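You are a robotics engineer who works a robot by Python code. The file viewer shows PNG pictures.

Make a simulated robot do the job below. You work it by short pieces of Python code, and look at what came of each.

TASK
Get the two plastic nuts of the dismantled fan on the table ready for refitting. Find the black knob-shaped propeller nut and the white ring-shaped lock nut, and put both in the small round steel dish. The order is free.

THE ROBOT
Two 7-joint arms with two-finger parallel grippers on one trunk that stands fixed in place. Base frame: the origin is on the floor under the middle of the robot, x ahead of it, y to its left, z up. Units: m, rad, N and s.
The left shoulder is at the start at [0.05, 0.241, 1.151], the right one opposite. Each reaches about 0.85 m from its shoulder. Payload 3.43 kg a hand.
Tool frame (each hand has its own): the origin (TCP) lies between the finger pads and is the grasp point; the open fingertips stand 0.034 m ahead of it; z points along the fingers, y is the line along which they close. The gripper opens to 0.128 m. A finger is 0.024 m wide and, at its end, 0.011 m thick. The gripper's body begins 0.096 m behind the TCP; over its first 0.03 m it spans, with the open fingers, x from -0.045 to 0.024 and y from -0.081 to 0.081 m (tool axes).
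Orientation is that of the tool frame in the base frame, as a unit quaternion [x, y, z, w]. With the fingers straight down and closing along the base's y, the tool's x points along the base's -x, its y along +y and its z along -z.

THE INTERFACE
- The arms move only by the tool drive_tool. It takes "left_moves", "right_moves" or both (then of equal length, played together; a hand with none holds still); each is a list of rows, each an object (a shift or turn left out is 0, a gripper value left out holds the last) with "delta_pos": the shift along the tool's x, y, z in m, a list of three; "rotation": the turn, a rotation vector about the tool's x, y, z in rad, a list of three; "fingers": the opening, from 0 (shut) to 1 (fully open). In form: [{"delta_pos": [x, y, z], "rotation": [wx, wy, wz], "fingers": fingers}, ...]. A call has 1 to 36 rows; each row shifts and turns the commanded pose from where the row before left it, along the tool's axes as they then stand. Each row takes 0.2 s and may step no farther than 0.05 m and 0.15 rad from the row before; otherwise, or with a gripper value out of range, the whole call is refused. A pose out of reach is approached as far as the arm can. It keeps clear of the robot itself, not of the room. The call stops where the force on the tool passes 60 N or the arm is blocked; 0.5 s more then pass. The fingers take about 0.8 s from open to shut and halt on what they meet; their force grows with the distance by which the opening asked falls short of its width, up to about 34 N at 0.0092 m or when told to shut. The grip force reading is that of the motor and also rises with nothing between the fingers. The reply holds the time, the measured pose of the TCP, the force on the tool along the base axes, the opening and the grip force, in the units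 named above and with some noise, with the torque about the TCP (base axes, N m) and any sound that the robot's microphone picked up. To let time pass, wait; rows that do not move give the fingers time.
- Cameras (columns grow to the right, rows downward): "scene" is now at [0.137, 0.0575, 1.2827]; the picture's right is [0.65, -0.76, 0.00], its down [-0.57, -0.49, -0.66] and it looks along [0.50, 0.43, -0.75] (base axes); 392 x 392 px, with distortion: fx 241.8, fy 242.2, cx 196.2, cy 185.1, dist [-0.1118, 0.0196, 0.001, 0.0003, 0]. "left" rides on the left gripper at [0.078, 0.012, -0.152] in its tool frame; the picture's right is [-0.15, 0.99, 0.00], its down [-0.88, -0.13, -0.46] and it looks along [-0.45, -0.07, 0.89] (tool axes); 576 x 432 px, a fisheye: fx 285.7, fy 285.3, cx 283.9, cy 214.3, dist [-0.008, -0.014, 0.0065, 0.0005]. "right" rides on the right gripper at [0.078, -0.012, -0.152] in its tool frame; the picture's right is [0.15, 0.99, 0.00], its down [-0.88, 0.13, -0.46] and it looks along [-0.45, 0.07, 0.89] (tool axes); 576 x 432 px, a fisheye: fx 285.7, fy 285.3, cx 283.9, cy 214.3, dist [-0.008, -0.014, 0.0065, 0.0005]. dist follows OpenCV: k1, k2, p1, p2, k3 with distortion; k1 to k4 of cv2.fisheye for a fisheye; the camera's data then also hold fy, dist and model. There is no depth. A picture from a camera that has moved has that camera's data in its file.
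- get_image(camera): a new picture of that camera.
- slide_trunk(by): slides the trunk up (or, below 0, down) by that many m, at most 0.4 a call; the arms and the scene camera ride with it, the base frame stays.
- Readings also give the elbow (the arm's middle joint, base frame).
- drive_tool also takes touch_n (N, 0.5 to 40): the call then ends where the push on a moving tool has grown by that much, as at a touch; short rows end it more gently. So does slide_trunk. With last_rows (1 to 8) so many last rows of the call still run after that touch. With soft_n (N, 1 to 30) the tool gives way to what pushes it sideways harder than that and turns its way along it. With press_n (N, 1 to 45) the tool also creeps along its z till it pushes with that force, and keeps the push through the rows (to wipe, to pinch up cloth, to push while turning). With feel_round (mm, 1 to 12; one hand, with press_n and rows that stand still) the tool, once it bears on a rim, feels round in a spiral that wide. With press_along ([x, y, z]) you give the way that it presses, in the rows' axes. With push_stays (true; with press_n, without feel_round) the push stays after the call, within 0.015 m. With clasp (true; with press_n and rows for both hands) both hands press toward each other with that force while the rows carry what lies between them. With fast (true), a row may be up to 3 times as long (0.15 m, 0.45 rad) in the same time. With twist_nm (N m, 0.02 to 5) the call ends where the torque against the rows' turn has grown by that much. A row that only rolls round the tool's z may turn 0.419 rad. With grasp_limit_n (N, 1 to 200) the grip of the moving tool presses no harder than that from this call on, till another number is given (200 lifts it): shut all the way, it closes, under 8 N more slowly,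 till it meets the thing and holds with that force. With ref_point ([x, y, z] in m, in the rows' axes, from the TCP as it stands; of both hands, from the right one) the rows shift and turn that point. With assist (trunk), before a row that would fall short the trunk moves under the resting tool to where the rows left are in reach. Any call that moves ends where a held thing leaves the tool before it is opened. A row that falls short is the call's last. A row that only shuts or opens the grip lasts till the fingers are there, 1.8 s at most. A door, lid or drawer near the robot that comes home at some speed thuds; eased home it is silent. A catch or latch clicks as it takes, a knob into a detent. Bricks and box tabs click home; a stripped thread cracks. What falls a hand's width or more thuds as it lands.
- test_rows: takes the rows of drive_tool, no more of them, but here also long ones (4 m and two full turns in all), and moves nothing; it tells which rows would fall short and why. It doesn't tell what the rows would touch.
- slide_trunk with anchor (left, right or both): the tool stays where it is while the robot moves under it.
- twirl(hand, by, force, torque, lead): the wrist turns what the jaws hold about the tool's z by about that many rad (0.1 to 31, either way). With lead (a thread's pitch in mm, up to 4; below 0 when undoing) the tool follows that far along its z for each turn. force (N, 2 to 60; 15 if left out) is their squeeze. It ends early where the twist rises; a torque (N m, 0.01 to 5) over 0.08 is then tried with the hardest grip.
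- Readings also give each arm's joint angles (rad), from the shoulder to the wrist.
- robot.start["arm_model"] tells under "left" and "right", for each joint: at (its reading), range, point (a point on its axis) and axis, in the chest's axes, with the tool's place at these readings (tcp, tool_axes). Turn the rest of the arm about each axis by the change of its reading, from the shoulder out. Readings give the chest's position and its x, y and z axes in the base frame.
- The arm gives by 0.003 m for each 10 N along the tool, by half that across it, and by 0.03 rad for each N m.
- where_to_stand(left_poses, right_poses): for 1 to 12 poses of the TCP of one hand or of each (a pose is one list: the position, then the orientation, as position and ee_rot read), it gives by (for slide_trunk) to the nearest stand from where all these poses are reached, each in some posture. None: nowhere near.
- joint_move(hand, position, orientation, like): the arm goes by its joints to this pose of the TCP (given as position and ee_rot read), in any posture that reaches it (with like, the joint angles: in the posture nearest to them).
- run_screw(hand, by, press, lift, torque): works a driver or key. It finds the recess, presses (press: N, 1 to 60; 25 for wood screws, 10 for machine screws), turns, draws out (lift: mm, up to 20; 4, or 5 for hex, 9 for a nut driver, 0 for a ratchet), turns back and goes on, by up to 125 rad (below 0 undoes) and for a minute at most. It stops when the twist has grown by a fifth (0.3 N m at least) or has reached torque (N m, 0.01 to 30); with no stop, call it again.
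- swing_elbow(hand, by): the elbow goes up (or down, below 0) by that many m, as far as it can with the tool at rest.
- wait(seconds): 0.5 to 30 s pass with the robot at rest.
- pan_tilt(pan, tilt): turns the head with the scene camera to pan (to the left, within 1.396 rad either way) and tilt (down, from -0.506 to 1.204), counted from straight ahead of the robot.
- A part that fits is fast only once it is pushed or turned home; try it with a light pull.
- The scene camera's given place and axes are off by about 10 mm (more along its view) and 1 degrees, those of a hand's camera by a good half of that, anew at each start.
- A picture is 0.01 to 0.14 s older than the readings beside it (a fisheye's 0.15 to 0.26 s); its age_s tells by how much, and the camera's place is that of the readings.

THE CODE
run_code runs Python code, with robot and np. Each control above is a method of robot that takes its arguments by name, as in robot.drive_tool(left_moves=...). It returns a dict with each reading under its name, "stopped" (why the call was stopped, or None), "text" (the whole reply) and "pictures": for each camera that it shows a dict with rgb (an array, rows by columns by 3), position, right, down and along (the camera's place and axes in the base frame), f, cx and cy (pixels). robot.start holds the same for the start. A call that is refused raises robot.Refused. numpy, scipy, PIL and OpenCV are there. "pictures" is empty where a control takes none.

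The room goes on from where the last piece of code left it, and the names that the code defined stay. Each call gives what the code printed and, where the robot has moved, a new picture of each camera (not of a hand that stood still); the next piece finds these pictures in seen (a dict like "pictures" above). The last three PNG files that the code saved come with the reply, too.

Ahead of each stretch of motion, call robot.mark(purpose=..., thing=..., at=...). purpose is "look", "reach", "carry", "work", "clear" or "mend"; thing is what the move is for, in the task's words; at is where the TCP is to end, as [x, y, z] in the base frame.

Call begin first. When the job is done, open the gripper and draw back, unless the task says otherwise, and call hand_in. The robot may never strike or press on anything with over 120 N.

Request:
begin()

```text
The code runs in /workdir/runs/start0.
time: 0.0
left_position: [0.324, 0.4387, 1.0948]
left_ee_rot: [0.0, 1.0, 0.0, -0.001]
left_ft_force: [0.2, -0.1, 0.2]
left_ft_torque: [0.01, 0.01, -0.01]
left_grip_width: 0.1281
left_grip_force: 0.1
left_joint angles: [0.216, 1.929, 0.129, 1.92, 2.03, -1.766, 0.379]
left_elbow: [0.0454, 0.5309, 1.2641]
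right_position: [0.439, 0.0185, 1.1151]
right_ee_rot: [0.001, 1.0, -0.001, 0.0]
right_ft_force: [-0.2, 0.0, -0.4]
right_ft_torque: [0.02, -0.02, -0.01]
right_grip_width: 0.1279
right_grip_force: 0.1
right_joint angles: [2.089, 0.101, -1.635, 1.302, -1.07, 1.696, -1.925]
right_elbow: [0.3185, -0.2527, 1.3051]
trunk travel left (down, up): [-0.323, 0.079]
chest position: [-0.0011, 0.0002, 1.1513]
chest axes: [[1.0, -0.0002, 0.0], [0.0002, 1.0, 0.0], [0.0, 0.0, 1.0]]
head pan, tilt: [0.709, 0.848]
at 0 s; pictures: scene, right, left
```

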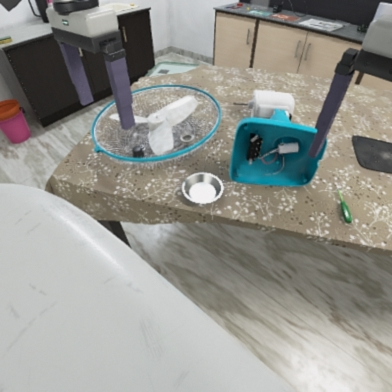

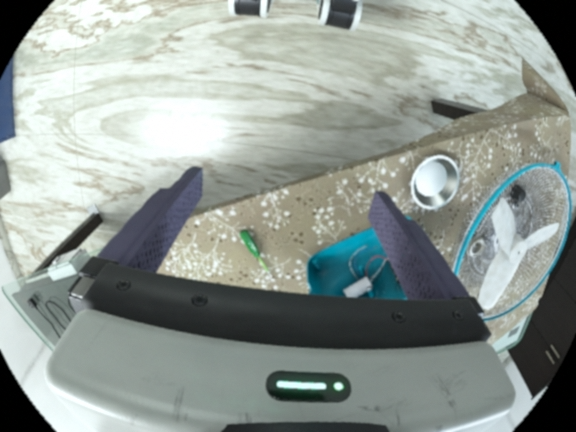

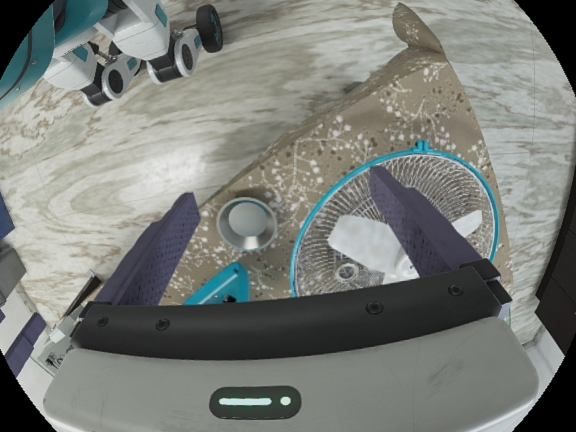

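```python
from PIL import Image
import cv2
print(robot.start.keys())
for k,p in robot.start['pictures'].items():
    print(k,{a:b for a,b in p.items() if a!='rgb'})
print(robot.start['arm_model'])
def crop(p,box,s,name):
    im=Image.fromarray(p['rgb']).crop(box)
    im=im.resize((im.width*s,im.height*s),Image.BICUBIC); im.save(name)
P0=robot.start['pictures']
crop(P0['scene'],(80,70,240,220),6,'a.png')
crop(P0['right'],(400,140,576,330),5,'b.png')
crop(P0['left'],(200,130,520,310),4,'c.png')
```

```text
dict_keys(['stopped', 'text', 'time', 'left_position', 'left_ee_rot', 'left_ft_force', 'left_ft_torque', 'left_grip_width', 'left_grip_force', 'left_joint angles', 'left_elbow', 'right_position', 'right_ee_rot', 'right_ft_force', 'right_ft_torque', 'right_grip_width', 'right_grip_force', 'right_joint angles', 'right_elbow', 'trunk travel left (down, up)', 'chest position', 'chest axes', 'head pan, tilt', 'pictures', 'arm_model'])
scene {'position': array([0.137 , 0.0575, 1.2827]), 'right': array([ 0.6511, -0.759 ,  0.    ]), 'down': array([-0.5692, -0.4882, -0.6616]), 'along': array([ 0.5021,  0.4308, -0.7499]), 'f': 241.8, 'cx': 196.2, 'cy': 185.1, 'fy': 242.2, 'dist': array([-0.1118,  0.0196,  0.001 ,  0.0003,  0.    ]), 'model': 'radial', 'age_s': 0.032}
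right {'position': array([0.3614, 0.0062, 1.2671]), 'right': array([-0.1453,  0.9894,  0.0022]), 'down': array([0.8809, 0.1283, 0.4555]), 'along': array([ 0.4504,  0.0681, -0.8902]), 'f': 285.7, 'cx': 283.9, 'cy': 214.3, 'fy': 285.3, 'dist': array([-0.008 , -0.014 ,  0.0065,  0.0005]), 'model': 'fisheye', 'age_s': 0.185}
left {'position': array([0.2466, 0.4508, 1.2477]), 'right': array([ 1.454e-01,  9.894e-01, -3.000e-04]), 'down': array([ 0.8816, -0.1294,  0.4539]), 'along': array([ 0.449 , -0.0663, -0.891 ]), 'f': 285.7, 'cx': 283.9, 'cy': 214.3, 'fy': 285.3, 'dist': array([-0.008 , -0.014 ,  0.0065,  0.0005]), 'model': 'fisheye', 'age_s': 0.232}
{'left': {'at': [0.2159, 1.92789, 0.13003, 1.91934, 2.02929, -1.76627, 0.37909], 'range': [[-1.15192, 2.96706], [-0.40143, 2.56563], [-2.56563, 2.56563], [0.03491, 2.51327], [-2.86234, 2.86234], [-2.00713, 2.00713], [-3.00197, 3.00197]], 'point': [[0.05, 0.1768, 0.0], [0.05, 0.2412, 0.0], [0.043, 0.3283, 0.0318], [0.0456, 0.5307, 0.1125], [0.1382, 0.5132, 0.1398], [0.3241, 0.4392, 0.1795], [0.3241, 0.4392, 0.1245]], 'axis': [[0.0, -1.0, 0.0], [0.9768, 0.0, 0.2142], [0.0749, -0.9369, -0.3415], [0.3256, 0.3467, -0.8797], [-0.9114, 0.3626, -0.1945], [-0.3697, -0.9292, 0.0001], [-0.0002, 0.0002, 1.0]], 'slides': [False, False, False, False, False, False, False], 'tcp': [0.3241, 0.4392, -0.0565], 'tool_axes': [[-1.0, -0.0005, -0.0002], [-0.0005, 1.0, -0.0002], [0.0002, -0.0002, -1.0]]}, 'right': {'at': [2.08898, 0.10193, -1.63485, 1.30184, -1.06989, 1.69646, -1.92597], 'range': [[-1.15192, 2.96706], [-0.40143, 2.56563], [-2.56563, 2.56563], [0.03491, 2.51327], [-2.86234, 2.86234], [-2.00713, 2.00713], [-3.00197, 3.00197]], 'point': [[0.05, -0.1767, 0.0], [0.05, -0.2411, 0.0], [0.1304, -0.2506, 0.0458], [0.3203, -0.2528, 0.1526], [0.3695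, -0.1708, 0.1742], [0.4399, 0.019, 0.1999], [0.4399, 0.019, 0.1449]], 'axis': [[0.0, -1.0, 0.0], [0.4953, 0.0, -0.8687], [0.8642, -0.1017, 0.4927], [-0.4886, 0.0636, 0.8702], [0.3452, 0.9301, 0.1258], [-0.9375, 0.348, 0.0], [0.0002, 0.0004, -1.0]], 'slides': [False, False, False, False, False, False, False], 'tcp': [0.4399, 0.0191, -0.0361], 'tool_axes': [[-1.0, 0.0002, -0.0002], [0.0002, 1.0, 0.0004], [0.0002, 0.0004, -1.0]]}}
at 0 s; pictures: a.png, b.png, c.png
```

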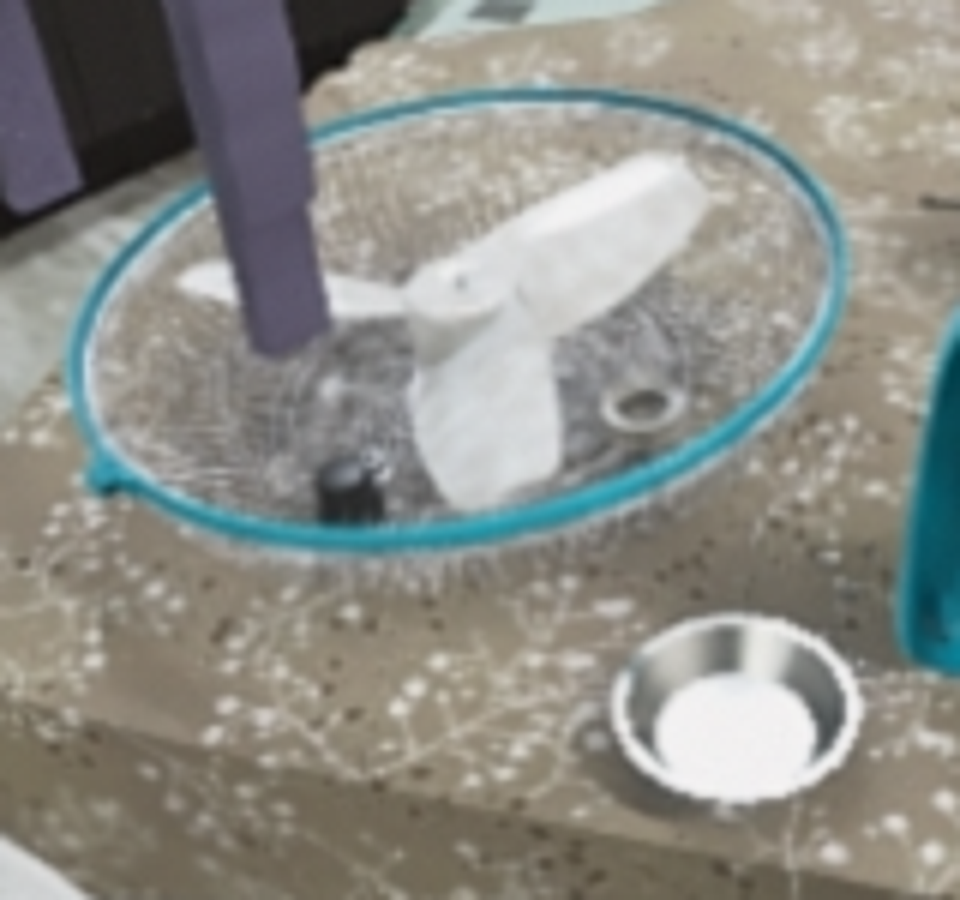

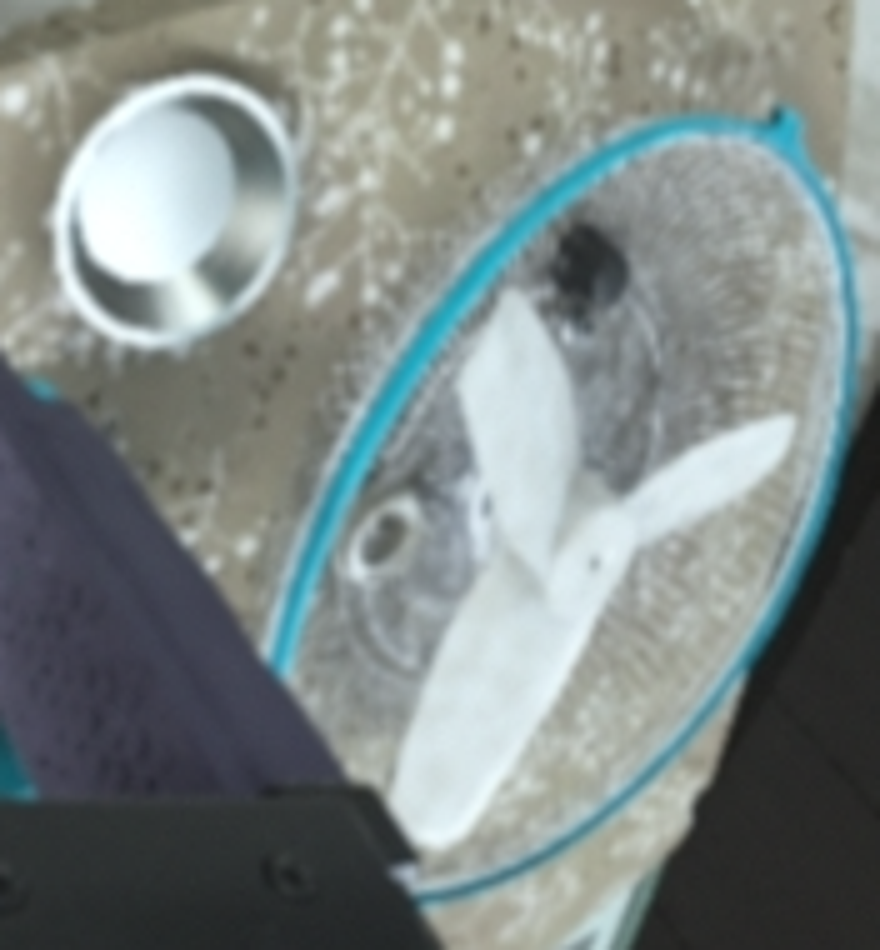

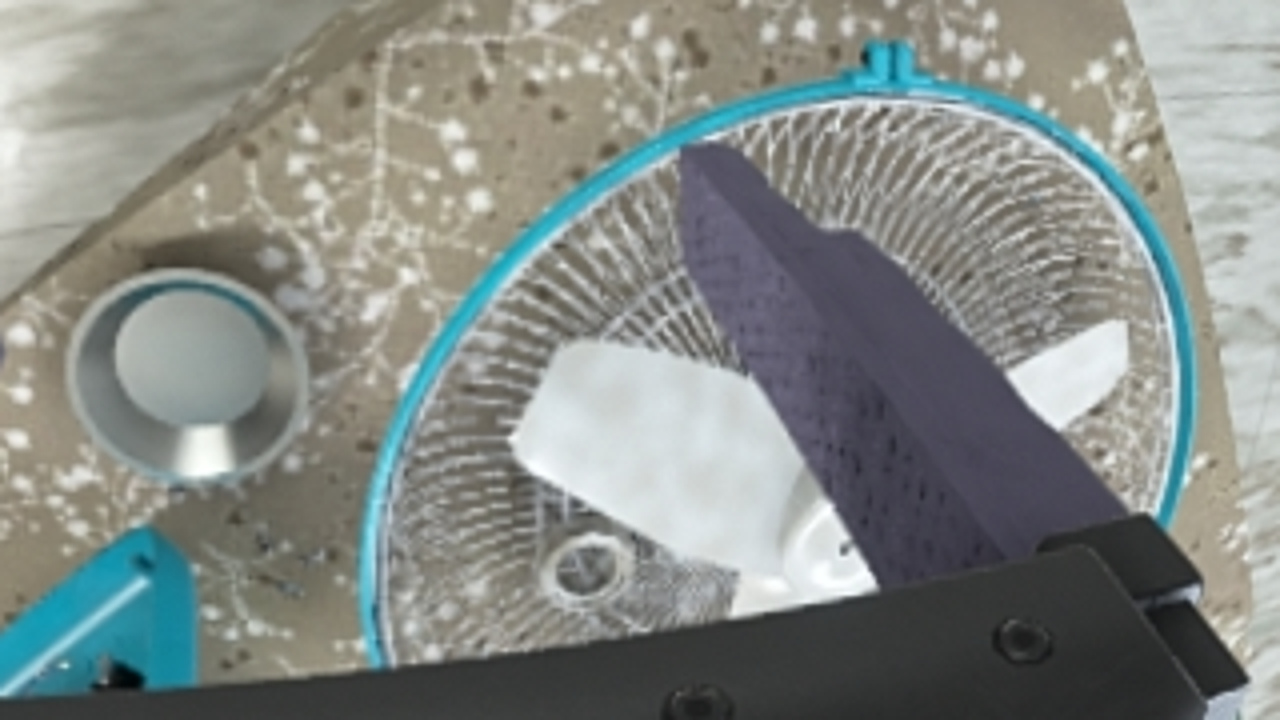

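```python
from scipy.spatial.transform import Rotation as R
from scipy.optimize import least_squares
np.set_printoptions(precision=4,suppress=True)
def K(p): return np.array([[p['f'],0,p['cx']],[0,p['fy'],p['cy']],[0,0,1.]])
def Rc(p): return np.stack([p['right'],p['down'],p['along']],1)
def ray(p,uv):
    a=np.array(uv,float).reshape(1,1,2)
    if p['model']=='fisheye': n=cv2.fisheye.undistortPoints(a,K(p),np.array(p['dist']))
    else: n=cv2.undistortPoints(a,K(p),np.array(p['dist']))
    d=Rc(p)@np.array([*n.ravel(),1]); return np.array(p['position']),d/np.linalg.norm(d)
def proj(p,X):
    X=np.atleast_2d(np.array(X,float)); c=(X-p['position'])@Rc(p)
    if p['model']=='fisheye': uv,_=cv2.fisheye.projectPoints(c.reshape(-1,1,3),np.zeros(3),np.zeros(3),K(p),np.array(p['dist']))
    else: uv,_=cv2.projectPoints(c.reshape(-1,1,3),np.zeros(3),np.zeros(3),K(p),np.array(p['dist']))
    return uv.reshape(-1,2)
def onz(p,uv,z):
    o,d=ray(p,uv); return o+d*(z-o[2])/d[2]
def tri(obs):
    A=np.zeros((3,3));b=np.zeros(3)
    for p,uv in obs:
        o,d=ray(p,uv);M=np.eye(3)-np.outer(d,d);A+=M;b+=M@o
    X=np.linalg.solve(A,b)
    return X,[np.round(proj(p,X)[0]-uv,1) for p,uv in obs]
S,Rr,L=P0['scene'],P0['right'],P0['left']
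s=lambda x,y:(S,(80+x/6-.5,70+y/6-.5))
r=lambda x,y:(Rr,(400+x/5-.5,140+y/5-.5))
l=lambda x,y:(L,(200+x/4-.5,130+y/4-.5))
print('dish rim',tri([s(737,708),r(176,211),l(188,376)]))
print('dish bottom',tri([s(735,735),r(156,193),l(192,357)]))
print('ring',tri([s(642,405),r(385,538),l(587,570)]))
print('knob top',tri([s(343,473),r(607,272)]))
print('hub',tri([s(461,283),r(595,562),l(846,549)]))
print('clip',tri([s(100,475),r(787,125),l(889,60)]))
print('blade left tip',tri([s(180,280),r(792,418),l(1125,322)]))
print('blade far',tri([s(685,160),r(440,845)]))
print('blade near',tri([s(455,510),r(515,290),l(565,343)]))
print('blade near2',tri([s(560,470),r(460,378),l(512,440)]))
```

```text
dish rim (array([0.4955, 0.3406, 0.763 ]), [array([ 0.4, -1.8]), array([-1.1, -0.5]), array([-0.1, -2.2])])
dish bottom (array([0.4948, 0.3405, 0.7437]), [array([ 0.4, -1.8]), array([-1.1, -0.4]), array([-0.1, -2.3])])
ring (array([0.6305, 0.5258, 0.7775]), [array([-0.2, -2.8]), array([-1.8, -0.4]), array([-0.7, -3.2])])
knob top (array([0.4633, 0.5886, 0.7929]), [array([-0.5, -1.4]), array([-1.3, -1.2])])
hub (array([0.6105, 0.6541, 0.8176]), [array([-1. , -3.2]), array([-2.1, -0. ]), array([-1.5, -3.5])])
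clip (array([0.3629, 0.6577, 0.8227]), [array([-1.6, -2.2]), array([-2.1,  0.4]), array([-1.6, -2.1])])
blade left tip (array([0.5158, 0.8206, 0.7991]), [array([-2.1, -2.8]), array([-2.2,  0.7]), array([-2.4, -2.5])])
blade far (array([0.7694, 0.6147, 0.8453]), [array([-0.5, -3.1]), array([-2.2, -3.2])])
blade near (array([0.4833, 0.5178, 0.799 ]), [array([ 0.3, -2.8]), array([-1.7, -1.1]), array([-0.2, -3. ])])
blade near2 (array([0.5256, 0.4883, 0.8125]), [array([-0.9, -2.3]), array([-2.2, -1.1]), array([-0.5, -1.1])])
at 0 s; pictures: none, as the robot has not moved
```

```python
def avg(cam,n=6):
    ps=[robot.get_image(camera=cam)['pictures'][cam] for _ in range(n)]
    p=dict(ps[-1]); p['rgb']=np.mean([q['rgb'].astype(float) for q in ps],0).round().astype(np.uint8)
    for k in ('position','right','down','along'): p[k]=np.mean([q[k] for q in ps],0)
    return p
A0={c:avg(c) for c in ('scene','left','right')}
crop(A0['scene'],(0,0,392,260),4,'a.png')
crop(A0['left'],(270,220,390,310),9,'b.png')
crop(A0['right'],(455,170,545,270),10,'c.png')
def ori(yaw,lean=0,lean_dir=0):
    # fingers down; yaw about base z; then the fingertips lean outward along lean_dir
    R0=R.from_euler('z',yaw)*R.from_quat([0,1,0,0])
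    ax=np.array([np.sin(lean_dir),-np.cos(lean_dir),0])
    return R.from_rotvec(ax*lean)*R0
print(ori(0,0.3,0).as_matrix())
for lean in (0,0.1,0.15,0.2,0.25,0.3,0.4):
    q=ori(0.45,lean,0.45).as_quat()
    print(lean,robot.where_to_stand(left_poses=[[0.63,0.526,0.79,*q]])['text'])
print(robot.where_to_stand(left_poses=[[0.463,0.589,0.79,0,1,0,0]])['text'])
```

```text
[[-0.9553  0.      0.2955]
 [ 0.      1.      0.    ]
 [-0.2955  0.     -0.9553]]
0 by: None
0.1 by: None
0.15 by: None
0.2 by: None
0.25 by: None
0.3 by: -0.1
0.4 by: -0.1
by: -0.1
at 0 s; pictures: scene, a.png, b.png, c.png
```

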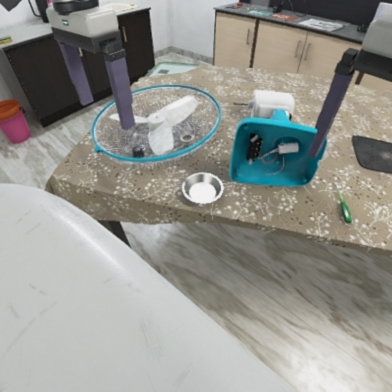

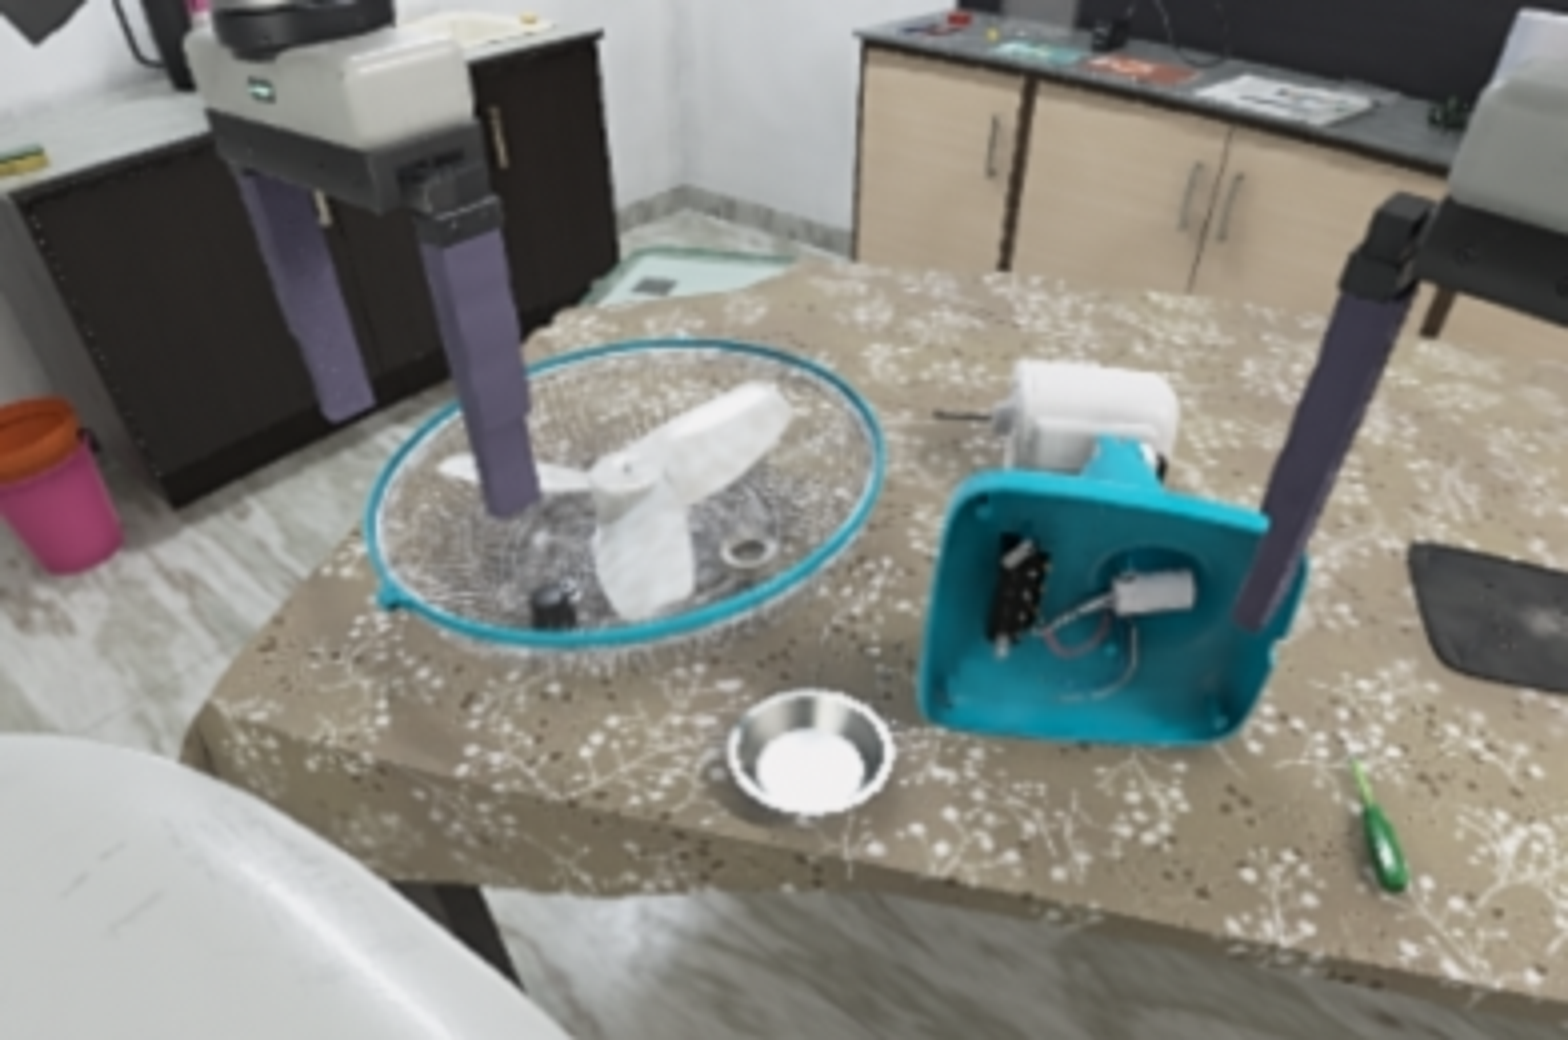

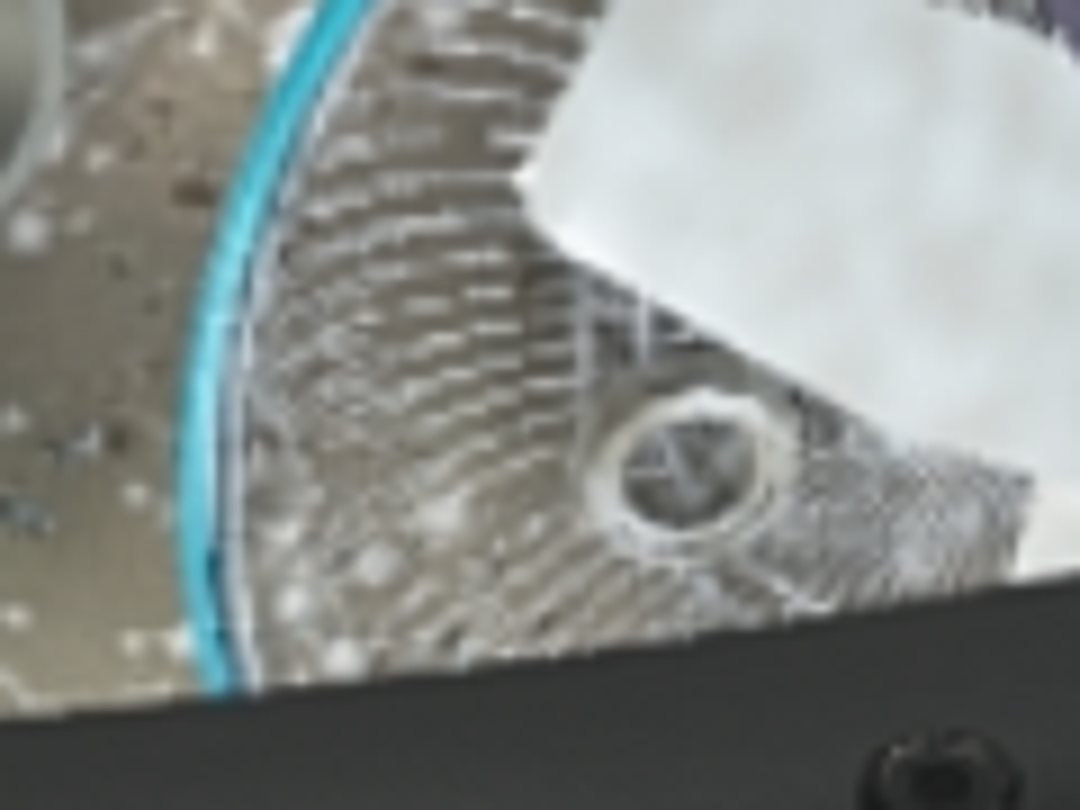

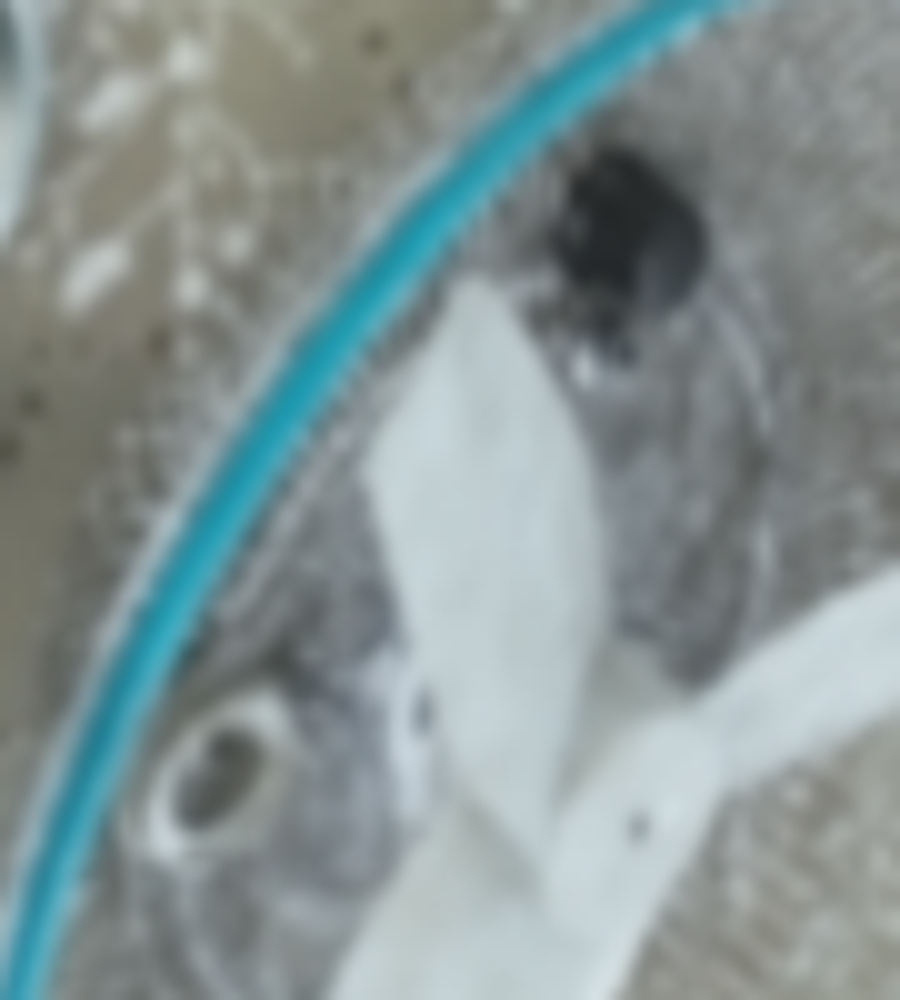

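```python
def adj(p,x):
    q=dict(p); M=Rc(p)
    q['position']=np.array(p['position'])+M@x[:3]
    M2=M@R.from_rotvec(x[3:6]).as_matrix()
    q['right'],q['down'],q['along']=M2.T
    return q
OB={'dish rim':[s(737,708),r(176,211),l(188,376)],'dish bottom':[s(735,735),r(156,193),l(192,357)],
'ring':[s(642,405),r(385,538),l(587,570)],'knob':[s(343,473),r(607,272)],'hub':[s(461,283),r(595,562),l(846,549)],
'clip':[s(100,475),r(787,125),l(889,60)],'bl':[s(180,280),r(792,418),l(1125,322)],'bn':[s(455,510),r(515,290),l(565,343)],'bn2':[s(560,470),r(460,378),l(512,440)]}
idx={id(S):0,id(Rr):1,id(L):2}
sig=np.array([[.006,.006,.01,.012,.012,.012],[.004,.004,.006,.007,.007,.007],[.004,.004,.006,.007,.007,.007]])
def f(v):
    c=v[:18].reshape(3,6);X=v[18:].reshape(-1,3);res=[(c/sig).ravel()]
    for Xi,o in zip(X,OB.values()):
        for p,uv in o: res.append((proj(adj(p,c[idx[id(p)]]),Xi)[0]-uv)/0.6)
    return np.concatenate(res)
v0=np.r_[np.zeros(18),np.ravel([tri(o)[0] for o in OB.values()])]
so=least_squares(f,v0);c0=so.x[:18].reshape(3,6);print(c0,so.cost)
for k,X in zip(OB,so.x[18:].reshape(-1,3)):print(k,X)
def top(p,z,xr=(0.25,0.95),yr=(0.0,0.95),res=0.001,grid=0.05):
    xs=np.arange(xr[1],xr[0],-res);ys=np.arange(yr[1],yr[0],-res)
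    Y,X=np.meshgrid(ys,xs);uv=proj(p,np.c_[X.ravel(),Y.ravel(),np.full(X.size,z)]).reshape(*X.shape,2).astype(np.float32)
    im=cv2.remap(p['rgb'],uv[...,0],uv[...,1],cv2.INTER_CUBIC)
    if grid:
        for x in np.arange(np.ceil(xr[0]/grid)*grid,xr[1],grid):
            for y in np.arange(np.ceil(yr[0]/grid)*grid,yr[1],grid):
                cv2.drawMarker(im,(int(round((yr[1]-y)/res)),int(round((xr[1]-x)/res))),(255,0,0),cv2.MARKER_CROSS,6)
            cv2.putText(im,'%.2f'%x,(0,int((xr[1]-x)/res)),0,0.4,(255,255,0))
        for y in np.arange(np.ceil(yr[0]/grid)*grid,yr[1],grid): cv2.putText(im,'%.2f'%y,(int((yr[1]-y)/res)-12,12),0,0.4,(255,255,0))
    return im
for n,p,c in (('a',A0['scene'],c0[0]),('b',A0['right'],c0[1]),('c',A0['left'],c0[2])):
    Image.fromarray(top(adj(p,c),0.82)).save(n+'.png')
```

```text
[[ 0.004  -0.0008 -0.0118  0.0142 -0.0052 -0.0044]
 [ 0.0017 -0.0011  0.001  -0.0006 -0.0001  0.0046]
 [ 0.0005  0.0001  0.002   0.0021 -0.004  -0.0036]] 12.27632543426971
dish rim [0.4947 0.3404 0.7711]
dish bottom [0.494  0.3402 0.7523]
ring [0.6274 0.5236 0.7877]
knob [0.4662 0.5937 0.7976]
hub [0.6069 0.6502 0.8281]
clip [0.3619 0.6521 0.834 ]
bl [0.512  0.8133 0.8111]
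bn [0.4818 0.5149 0.8094]
bn2 [0.5232 0.4869 0.821 ]
at 0 s; pictures: a.png, b.png, c.png
```

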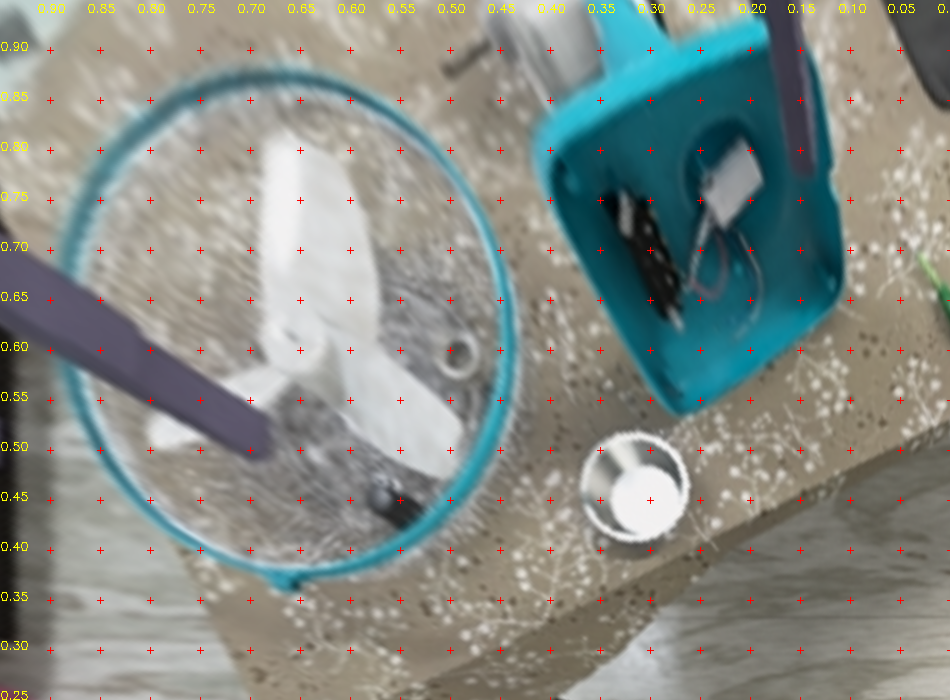

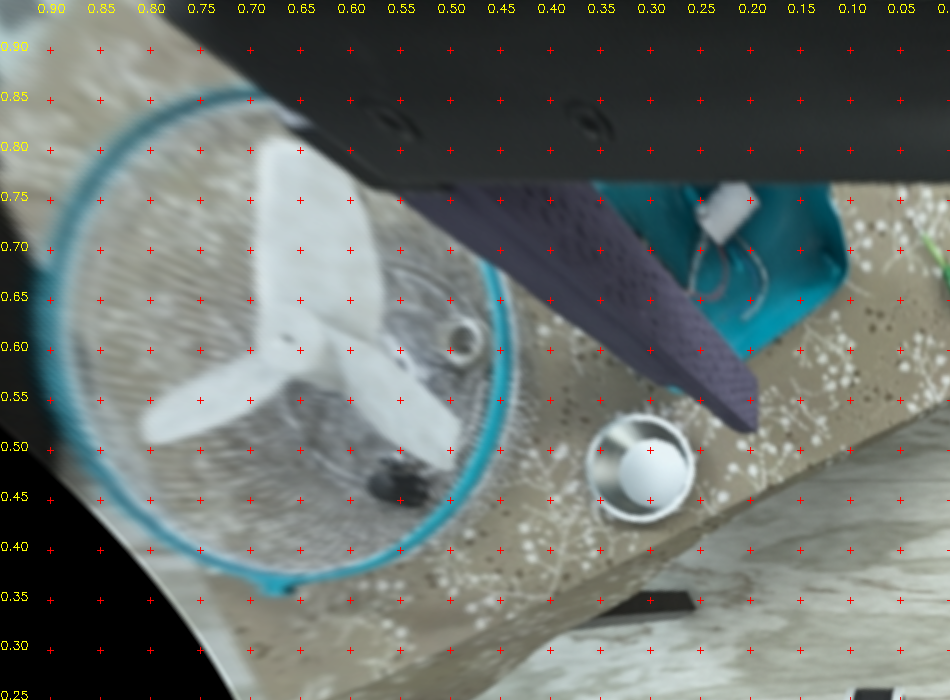

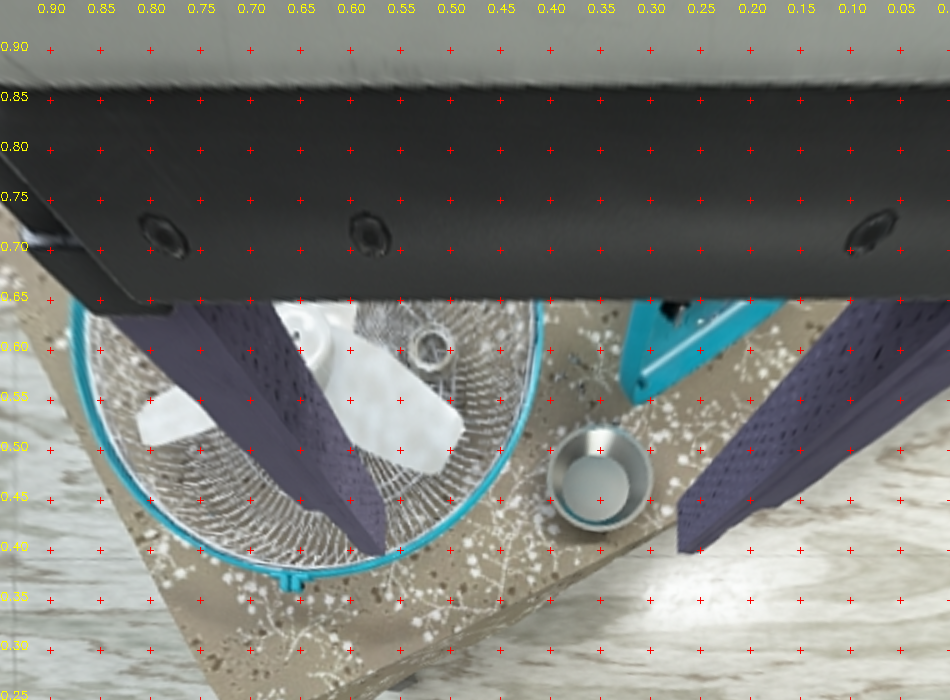

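```python
CA={'scene':adj(A0['scene'],c0[0]),'right':adj(A0['right'],c0[1]),'left':adj(A0['left'],c0[2])}
def teal(p):
    h=cv2.cvtColor(p['rgb'],cv2.COLOR_RGB2HSV);return (h[...,0]>85)&(h[...,0]<105)&(h[...,1]>90)&(h[...,2]>60)
rays=[]
for n,p in CA.items():
    vv,uu=np.nonzero(teal(p));k=0
    for u,v in zip(uu,vv):
        X=onz(p,(u,v),0.84);rr=np.hypot(X[0]-0.6,X[1]-0.635)
        if 0.19<rr<0.25 and not (X[0]>0.68 and X[1]<0.42): rays.append(np.r_[ray(p,(u,v))]);k+=1
    print(n,k)
rays=np.array(rays)
def circ_res(v,rays):
    c=v[:3];n=np.array([v[3],v[4],1]);n=n/np.linalg.norm(n)
    t=((c-rays[:,:3])@n)/(rays[:,3:]@n);X=rays[:,:3]+rays[:,3:]*t[:,None]
    return np.linalg.norm(X-c,axis=1)-v[5]
so=least_squares(circ_res,[0.6,0.64,0.84,0,0,0.22],args=(rays,),loss='soft_l1',f_scale=0.004);rim=so.x;print(rim,np.std(so.fun))
print('base bl',tri([(CA['scene'],(944/4,697/4)),(CA['left'],(235.5,270.5))]))
print('base br',tri([(CA['scene'],(1220/4,722/4)),(CA['right'],(317,266))]))
for z in (0.85,0.9,0.95):print(z,onz(CA['scene'],(243,119),z),onz(CA['scene'],(322,130),z))
crop(A0['right'],(280,190,440,320),6,'a.png')
```

```text
scene 720
right 1354
left 1728
[ 0.5887  0.6326  0.8489 -0.0623  0.023   0.2179] 0.004763019565508937
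base bl (array([0.598 , 0.2951, 0.778 ]), [array([ 0.1, -0.1]), array([-0. , -0.2])])
base br (array([0.7212, 0.1288, 0.7746]), [array([-1. , -1.6]), array([-2.2, -1.4])])
0.85 [0.7638 0.3908 0.85  ] [0.8886 0.163  0.85  ]
0.9 [0.6926 0.3523 0.9   ] [0.8033 0.1502 0.9   ]
0.95 [0.6214 0.3137 0.95  ] [0.718  0.1374 0.95  ]
at 0 s; pictures: a.png
```

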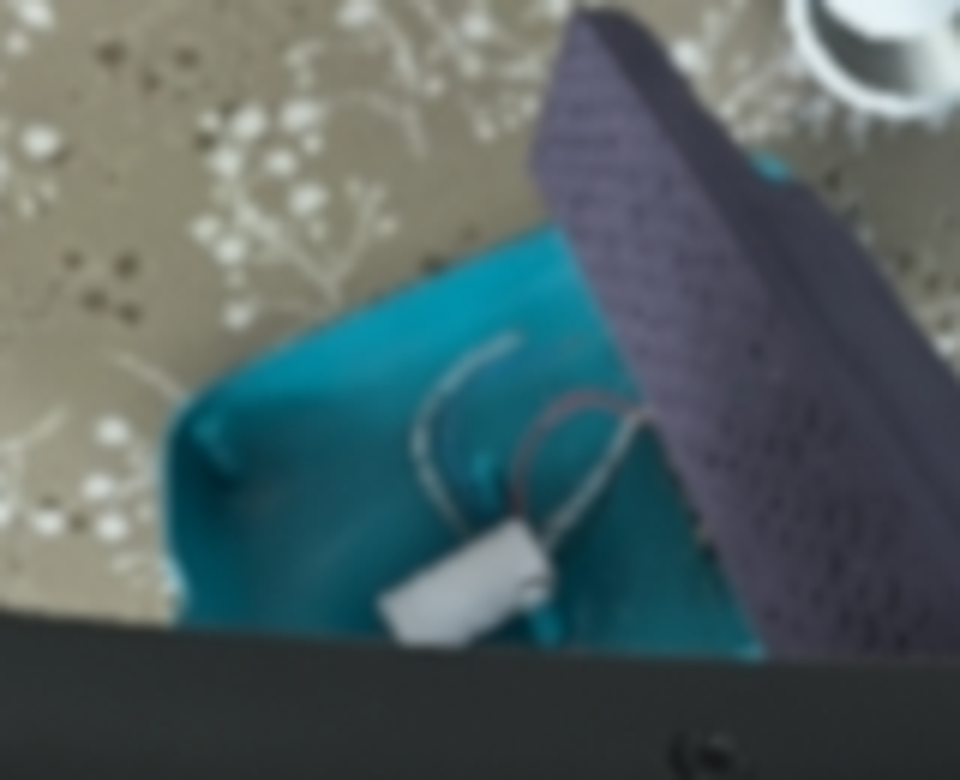

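```python
st=robot.start
def pose(s=None):
    s=s or st
    return np.array(s['left_position']),R.from_quat(s['left_ee_rot'])
from scipy.interpolate import BPoly
def plan(ctrl,R1,fing=None,v=0.035,w=0.1,nmin=3,start=None,ease=True):
    # Bezier path from the present TCP through control points, eased, turning and opening on the way
    p0,R0=start or pose()
    C=np.array([p0,*ctrl]);B=BPoly(C[:,None,:],[0,1]);t=np.linspace(0,1,400);Q=B(t)
    sl=np.r_[0,np.cumsum(np.linalg.norm(np.diff(Q,axis=0),axis=1))]
    rv=(R0.inv()*R1).as_rotvec()
    n=max(nmin,int(np.ceil(1.4*sl[-1]/v)),int(np.ceil(1.4*np.linalg.norm(rv)/w)))
    u=np.linspace(0,1,n+1);e=0.25*u+0.75*(3*u**2-2*u**3) if ease else u
    rows=[];pp,Rp=p0,R0;f0=min(1,st['left_grip_width']/0.128);pts=[]
    for ei in e[1:]:
        p=B(np.interp(ei*sl[-1],sl,t));Rn=R0*R.from_rotvec(rv*ei)
        row={'delta_pos':Rp.inv().apply(p-pp).tolist(),'rotation':(Rp.inv()*Rn).as_rotvec().tolist()}
        if fing is not None: row['fingers']=float(f0+(fing-f0)*ei)
        rows.append(row);pp,Rp=p,Rn;pts.append(p)
    plan.pts=np.array(pts)
    return rows
def show(s):
    print(s['stopped'],{k:s[k] for k in ('time','left_position','left_ee_rot','left_ft_force','left_ft_torque','left_grip_width','left_grip_force','left_joint angles','left_elbow','chest position') if k in s})
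    for ln in s['text'].split('\n'):
        if not ln.startswith(('left_','right_','chest','head','trunk','time')):print(ln)
def run(rows,**k):
    global st
    st=robot.drive_tool(left_moves=rows,**k);show(st);return st
ps=[[0.466,0.594,0.81,*ori(-0.4).as_quat()],[0.51,0.345,0.8,*ori(0.2).as_quat()],[0.618,0.52,0.805,*ori(0.3,0.3,0.3).as_quat()]]
print(robot.where_to_stand(left_poses=ps)['text'])
print(robot.test_rows(left_moves=plan([[0.455,0.588,1.025]],ori(-0.35),0.6))['text'])
```

```text
by: -0.1
every row is in reach
at 0 s; pictures: scene
```

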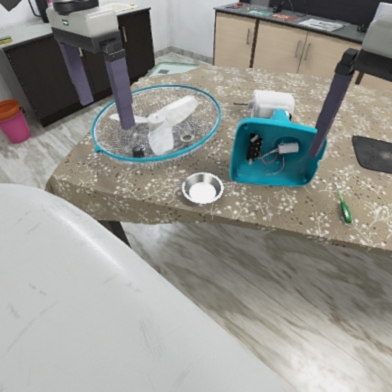

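```python
robot.mark(purpose='reach',thing='black knob-shaped propeller nut',at=[0.46,0.59,0.925])
run(plan([[0.41,0.535,1.08],[0.46,0.59,1.025]],ori(-0.35),0.6))
L1=avg('left',4);T1=pose()
st=robot.slide_trunk(by=-0.1);show(st)
L2=avg('left',4);T2=pose()
crop(L1,(130,100,450,330),4,'a.png');crop(L2,(130,100,450,330),4,'b.png')
```

```text
None {'time': 2.6, 'left_position': [0.4592, 0.5889, 1.0265], 'left_ee_rot': [0.173, 0.985, -0.001, 0.001], 'left_ft_force': [-0.3, 0.4, 0.2], 'left_ft_torque': [-0.04, 0.0, 0.02], 'left_grip_width': 0.0759, 'left_grip_force': 0.0, 'left_joint angles': [-0.688, 2.126, 0.421, 1.045, 2.107, -1.503, -0.59], 'left_elbow': [0.1716, 0.5006, 1.2697], 'chest position': [-0.0011, 0.0002, 1.1513]}
left joints allow a turn about the tool's z of: [2.443, -3.84]
None {'time': 4.5, 'left_position': [0.4604, 0.5894, 0.9271], 'left_ee_rot': [0.173, 0.985, -0.001, 0.002], 'left_ft_force': [0.0, 0.1, 0.4], 'left_ft_torque': [-0.03, 0.01, 0.02], 'left_grip_width': 0.0759, 'left_grip_force': 0.1, 'left_joint angles': [-0.684, 2.128, 0.414, 1.049, 2.11, -1.499, -0.59], 'left_elbow': [0.1709, 0.5022, 1.1718], 'chest position': [-0.0001, 0.0003, 1.0515]}
at 4 s; pictures: scene, right, left, a.png, b.png
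```

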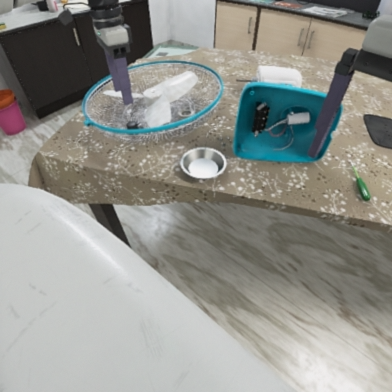

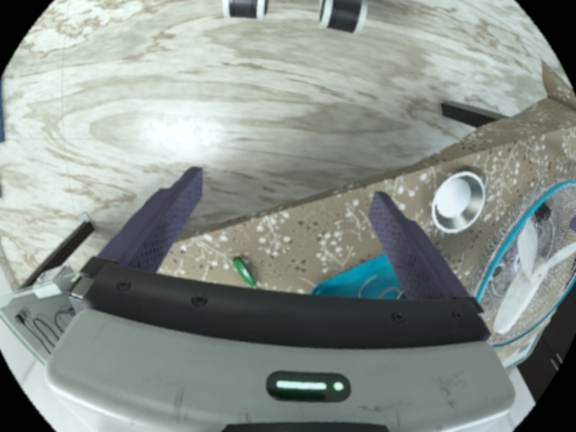

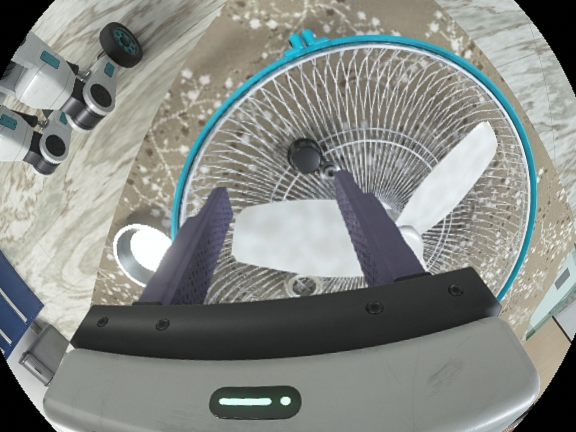

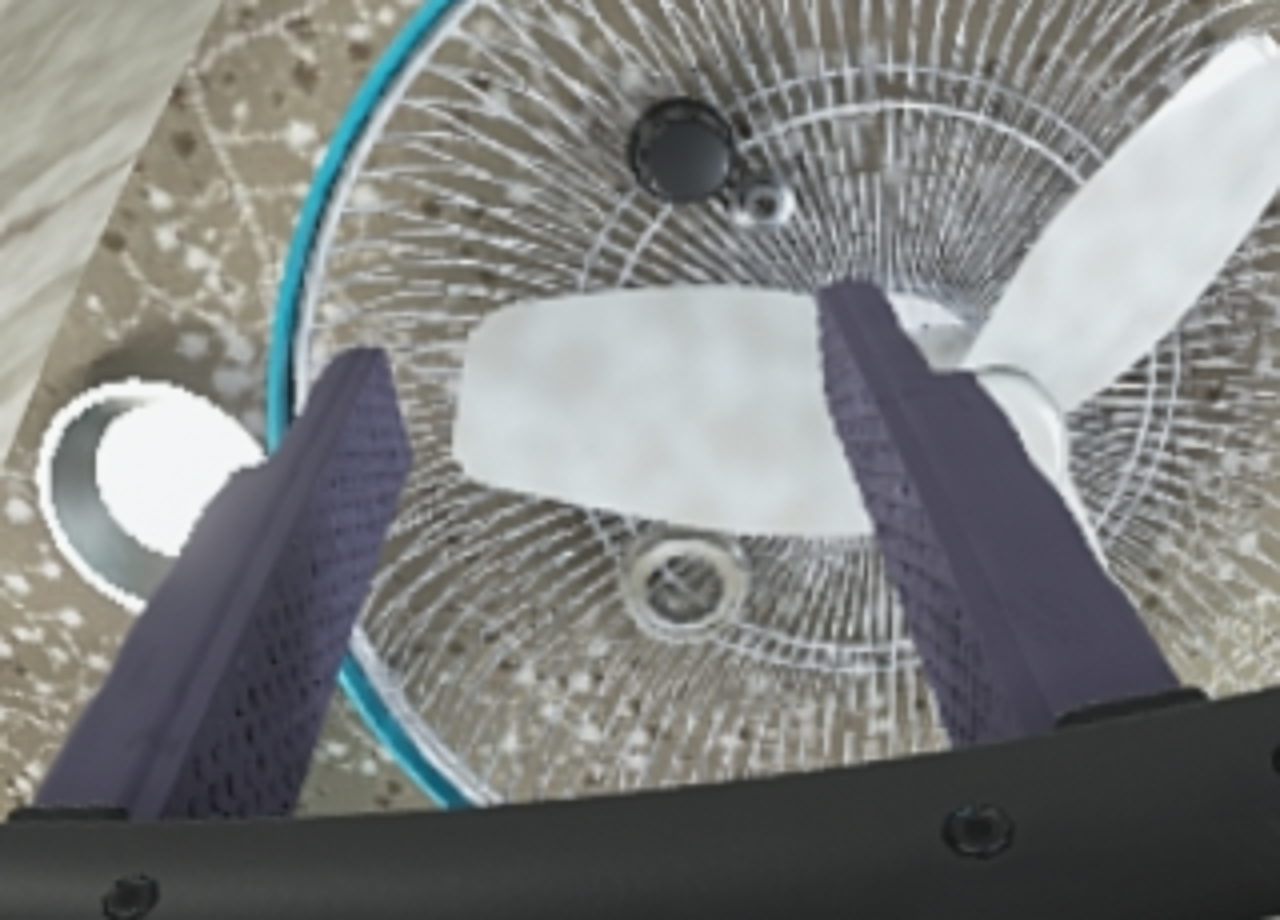

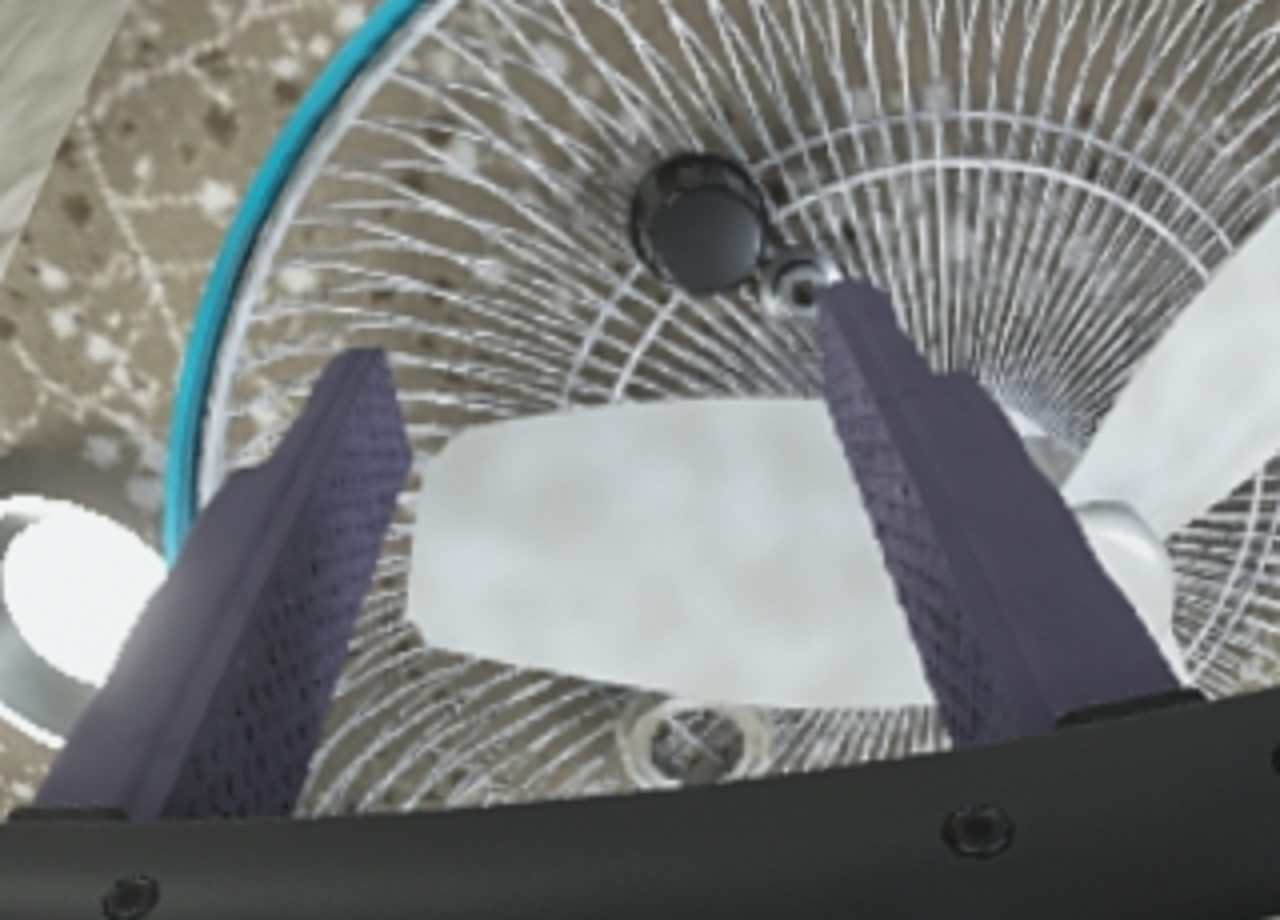

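```python
S2=avg('scene');R2=avg('right')
def mosaic(items,name,s=10):
    ims=[]
    for p,X,h in items:
        u,v=np.round(proj(p,X)[0]).astype(int);print((u-h,v-h))
        ims.append(np.array(Image.fromarray(p['rgb']).crop((u-h,v-h,u+h,v+h)).resize((2*h*s,2*h*s),Image.BICUBIC)))
    while len(ims)%3: ims.append(np.zeros_like(ims[0]))
    Image.fromarray(np.vstack([np.hstack(ims[i:i+3]) for i in range(0,len(ims),3)])).save(name)
kn=[0.466,0.594,0.79];rg=[0.627,0.524,0.785]
mosaic([(p,kn,25) for p in (L1,L2,A0['scene'],S2,A0['right'],R2)],'a.png')
mosaic([(p,rg,25) for p in (L1,L2,A0['scene'],S2,A0['right'],A0['left'])],'b.png')
```

```text
(np.int64(265), np.int64(115))
(np.int64(267), np.int64(133))
(np.int64(111), np.int64(122))
(np.int64(105), np.int64(95))
(np.int64(495), np.int64(169))
(np.int64(520), np.int64(187))
(np.int64(273), np.int64(220))
(np.int64(276), np.int64(259))
(np.int64(161), np.int64(108))
(np.int64(160), np.int64(82))
(np.int64(451), np.int64(222))
(np.int64(320), np.int64(245))
at 4 s; pictures: a.png, b.png
```

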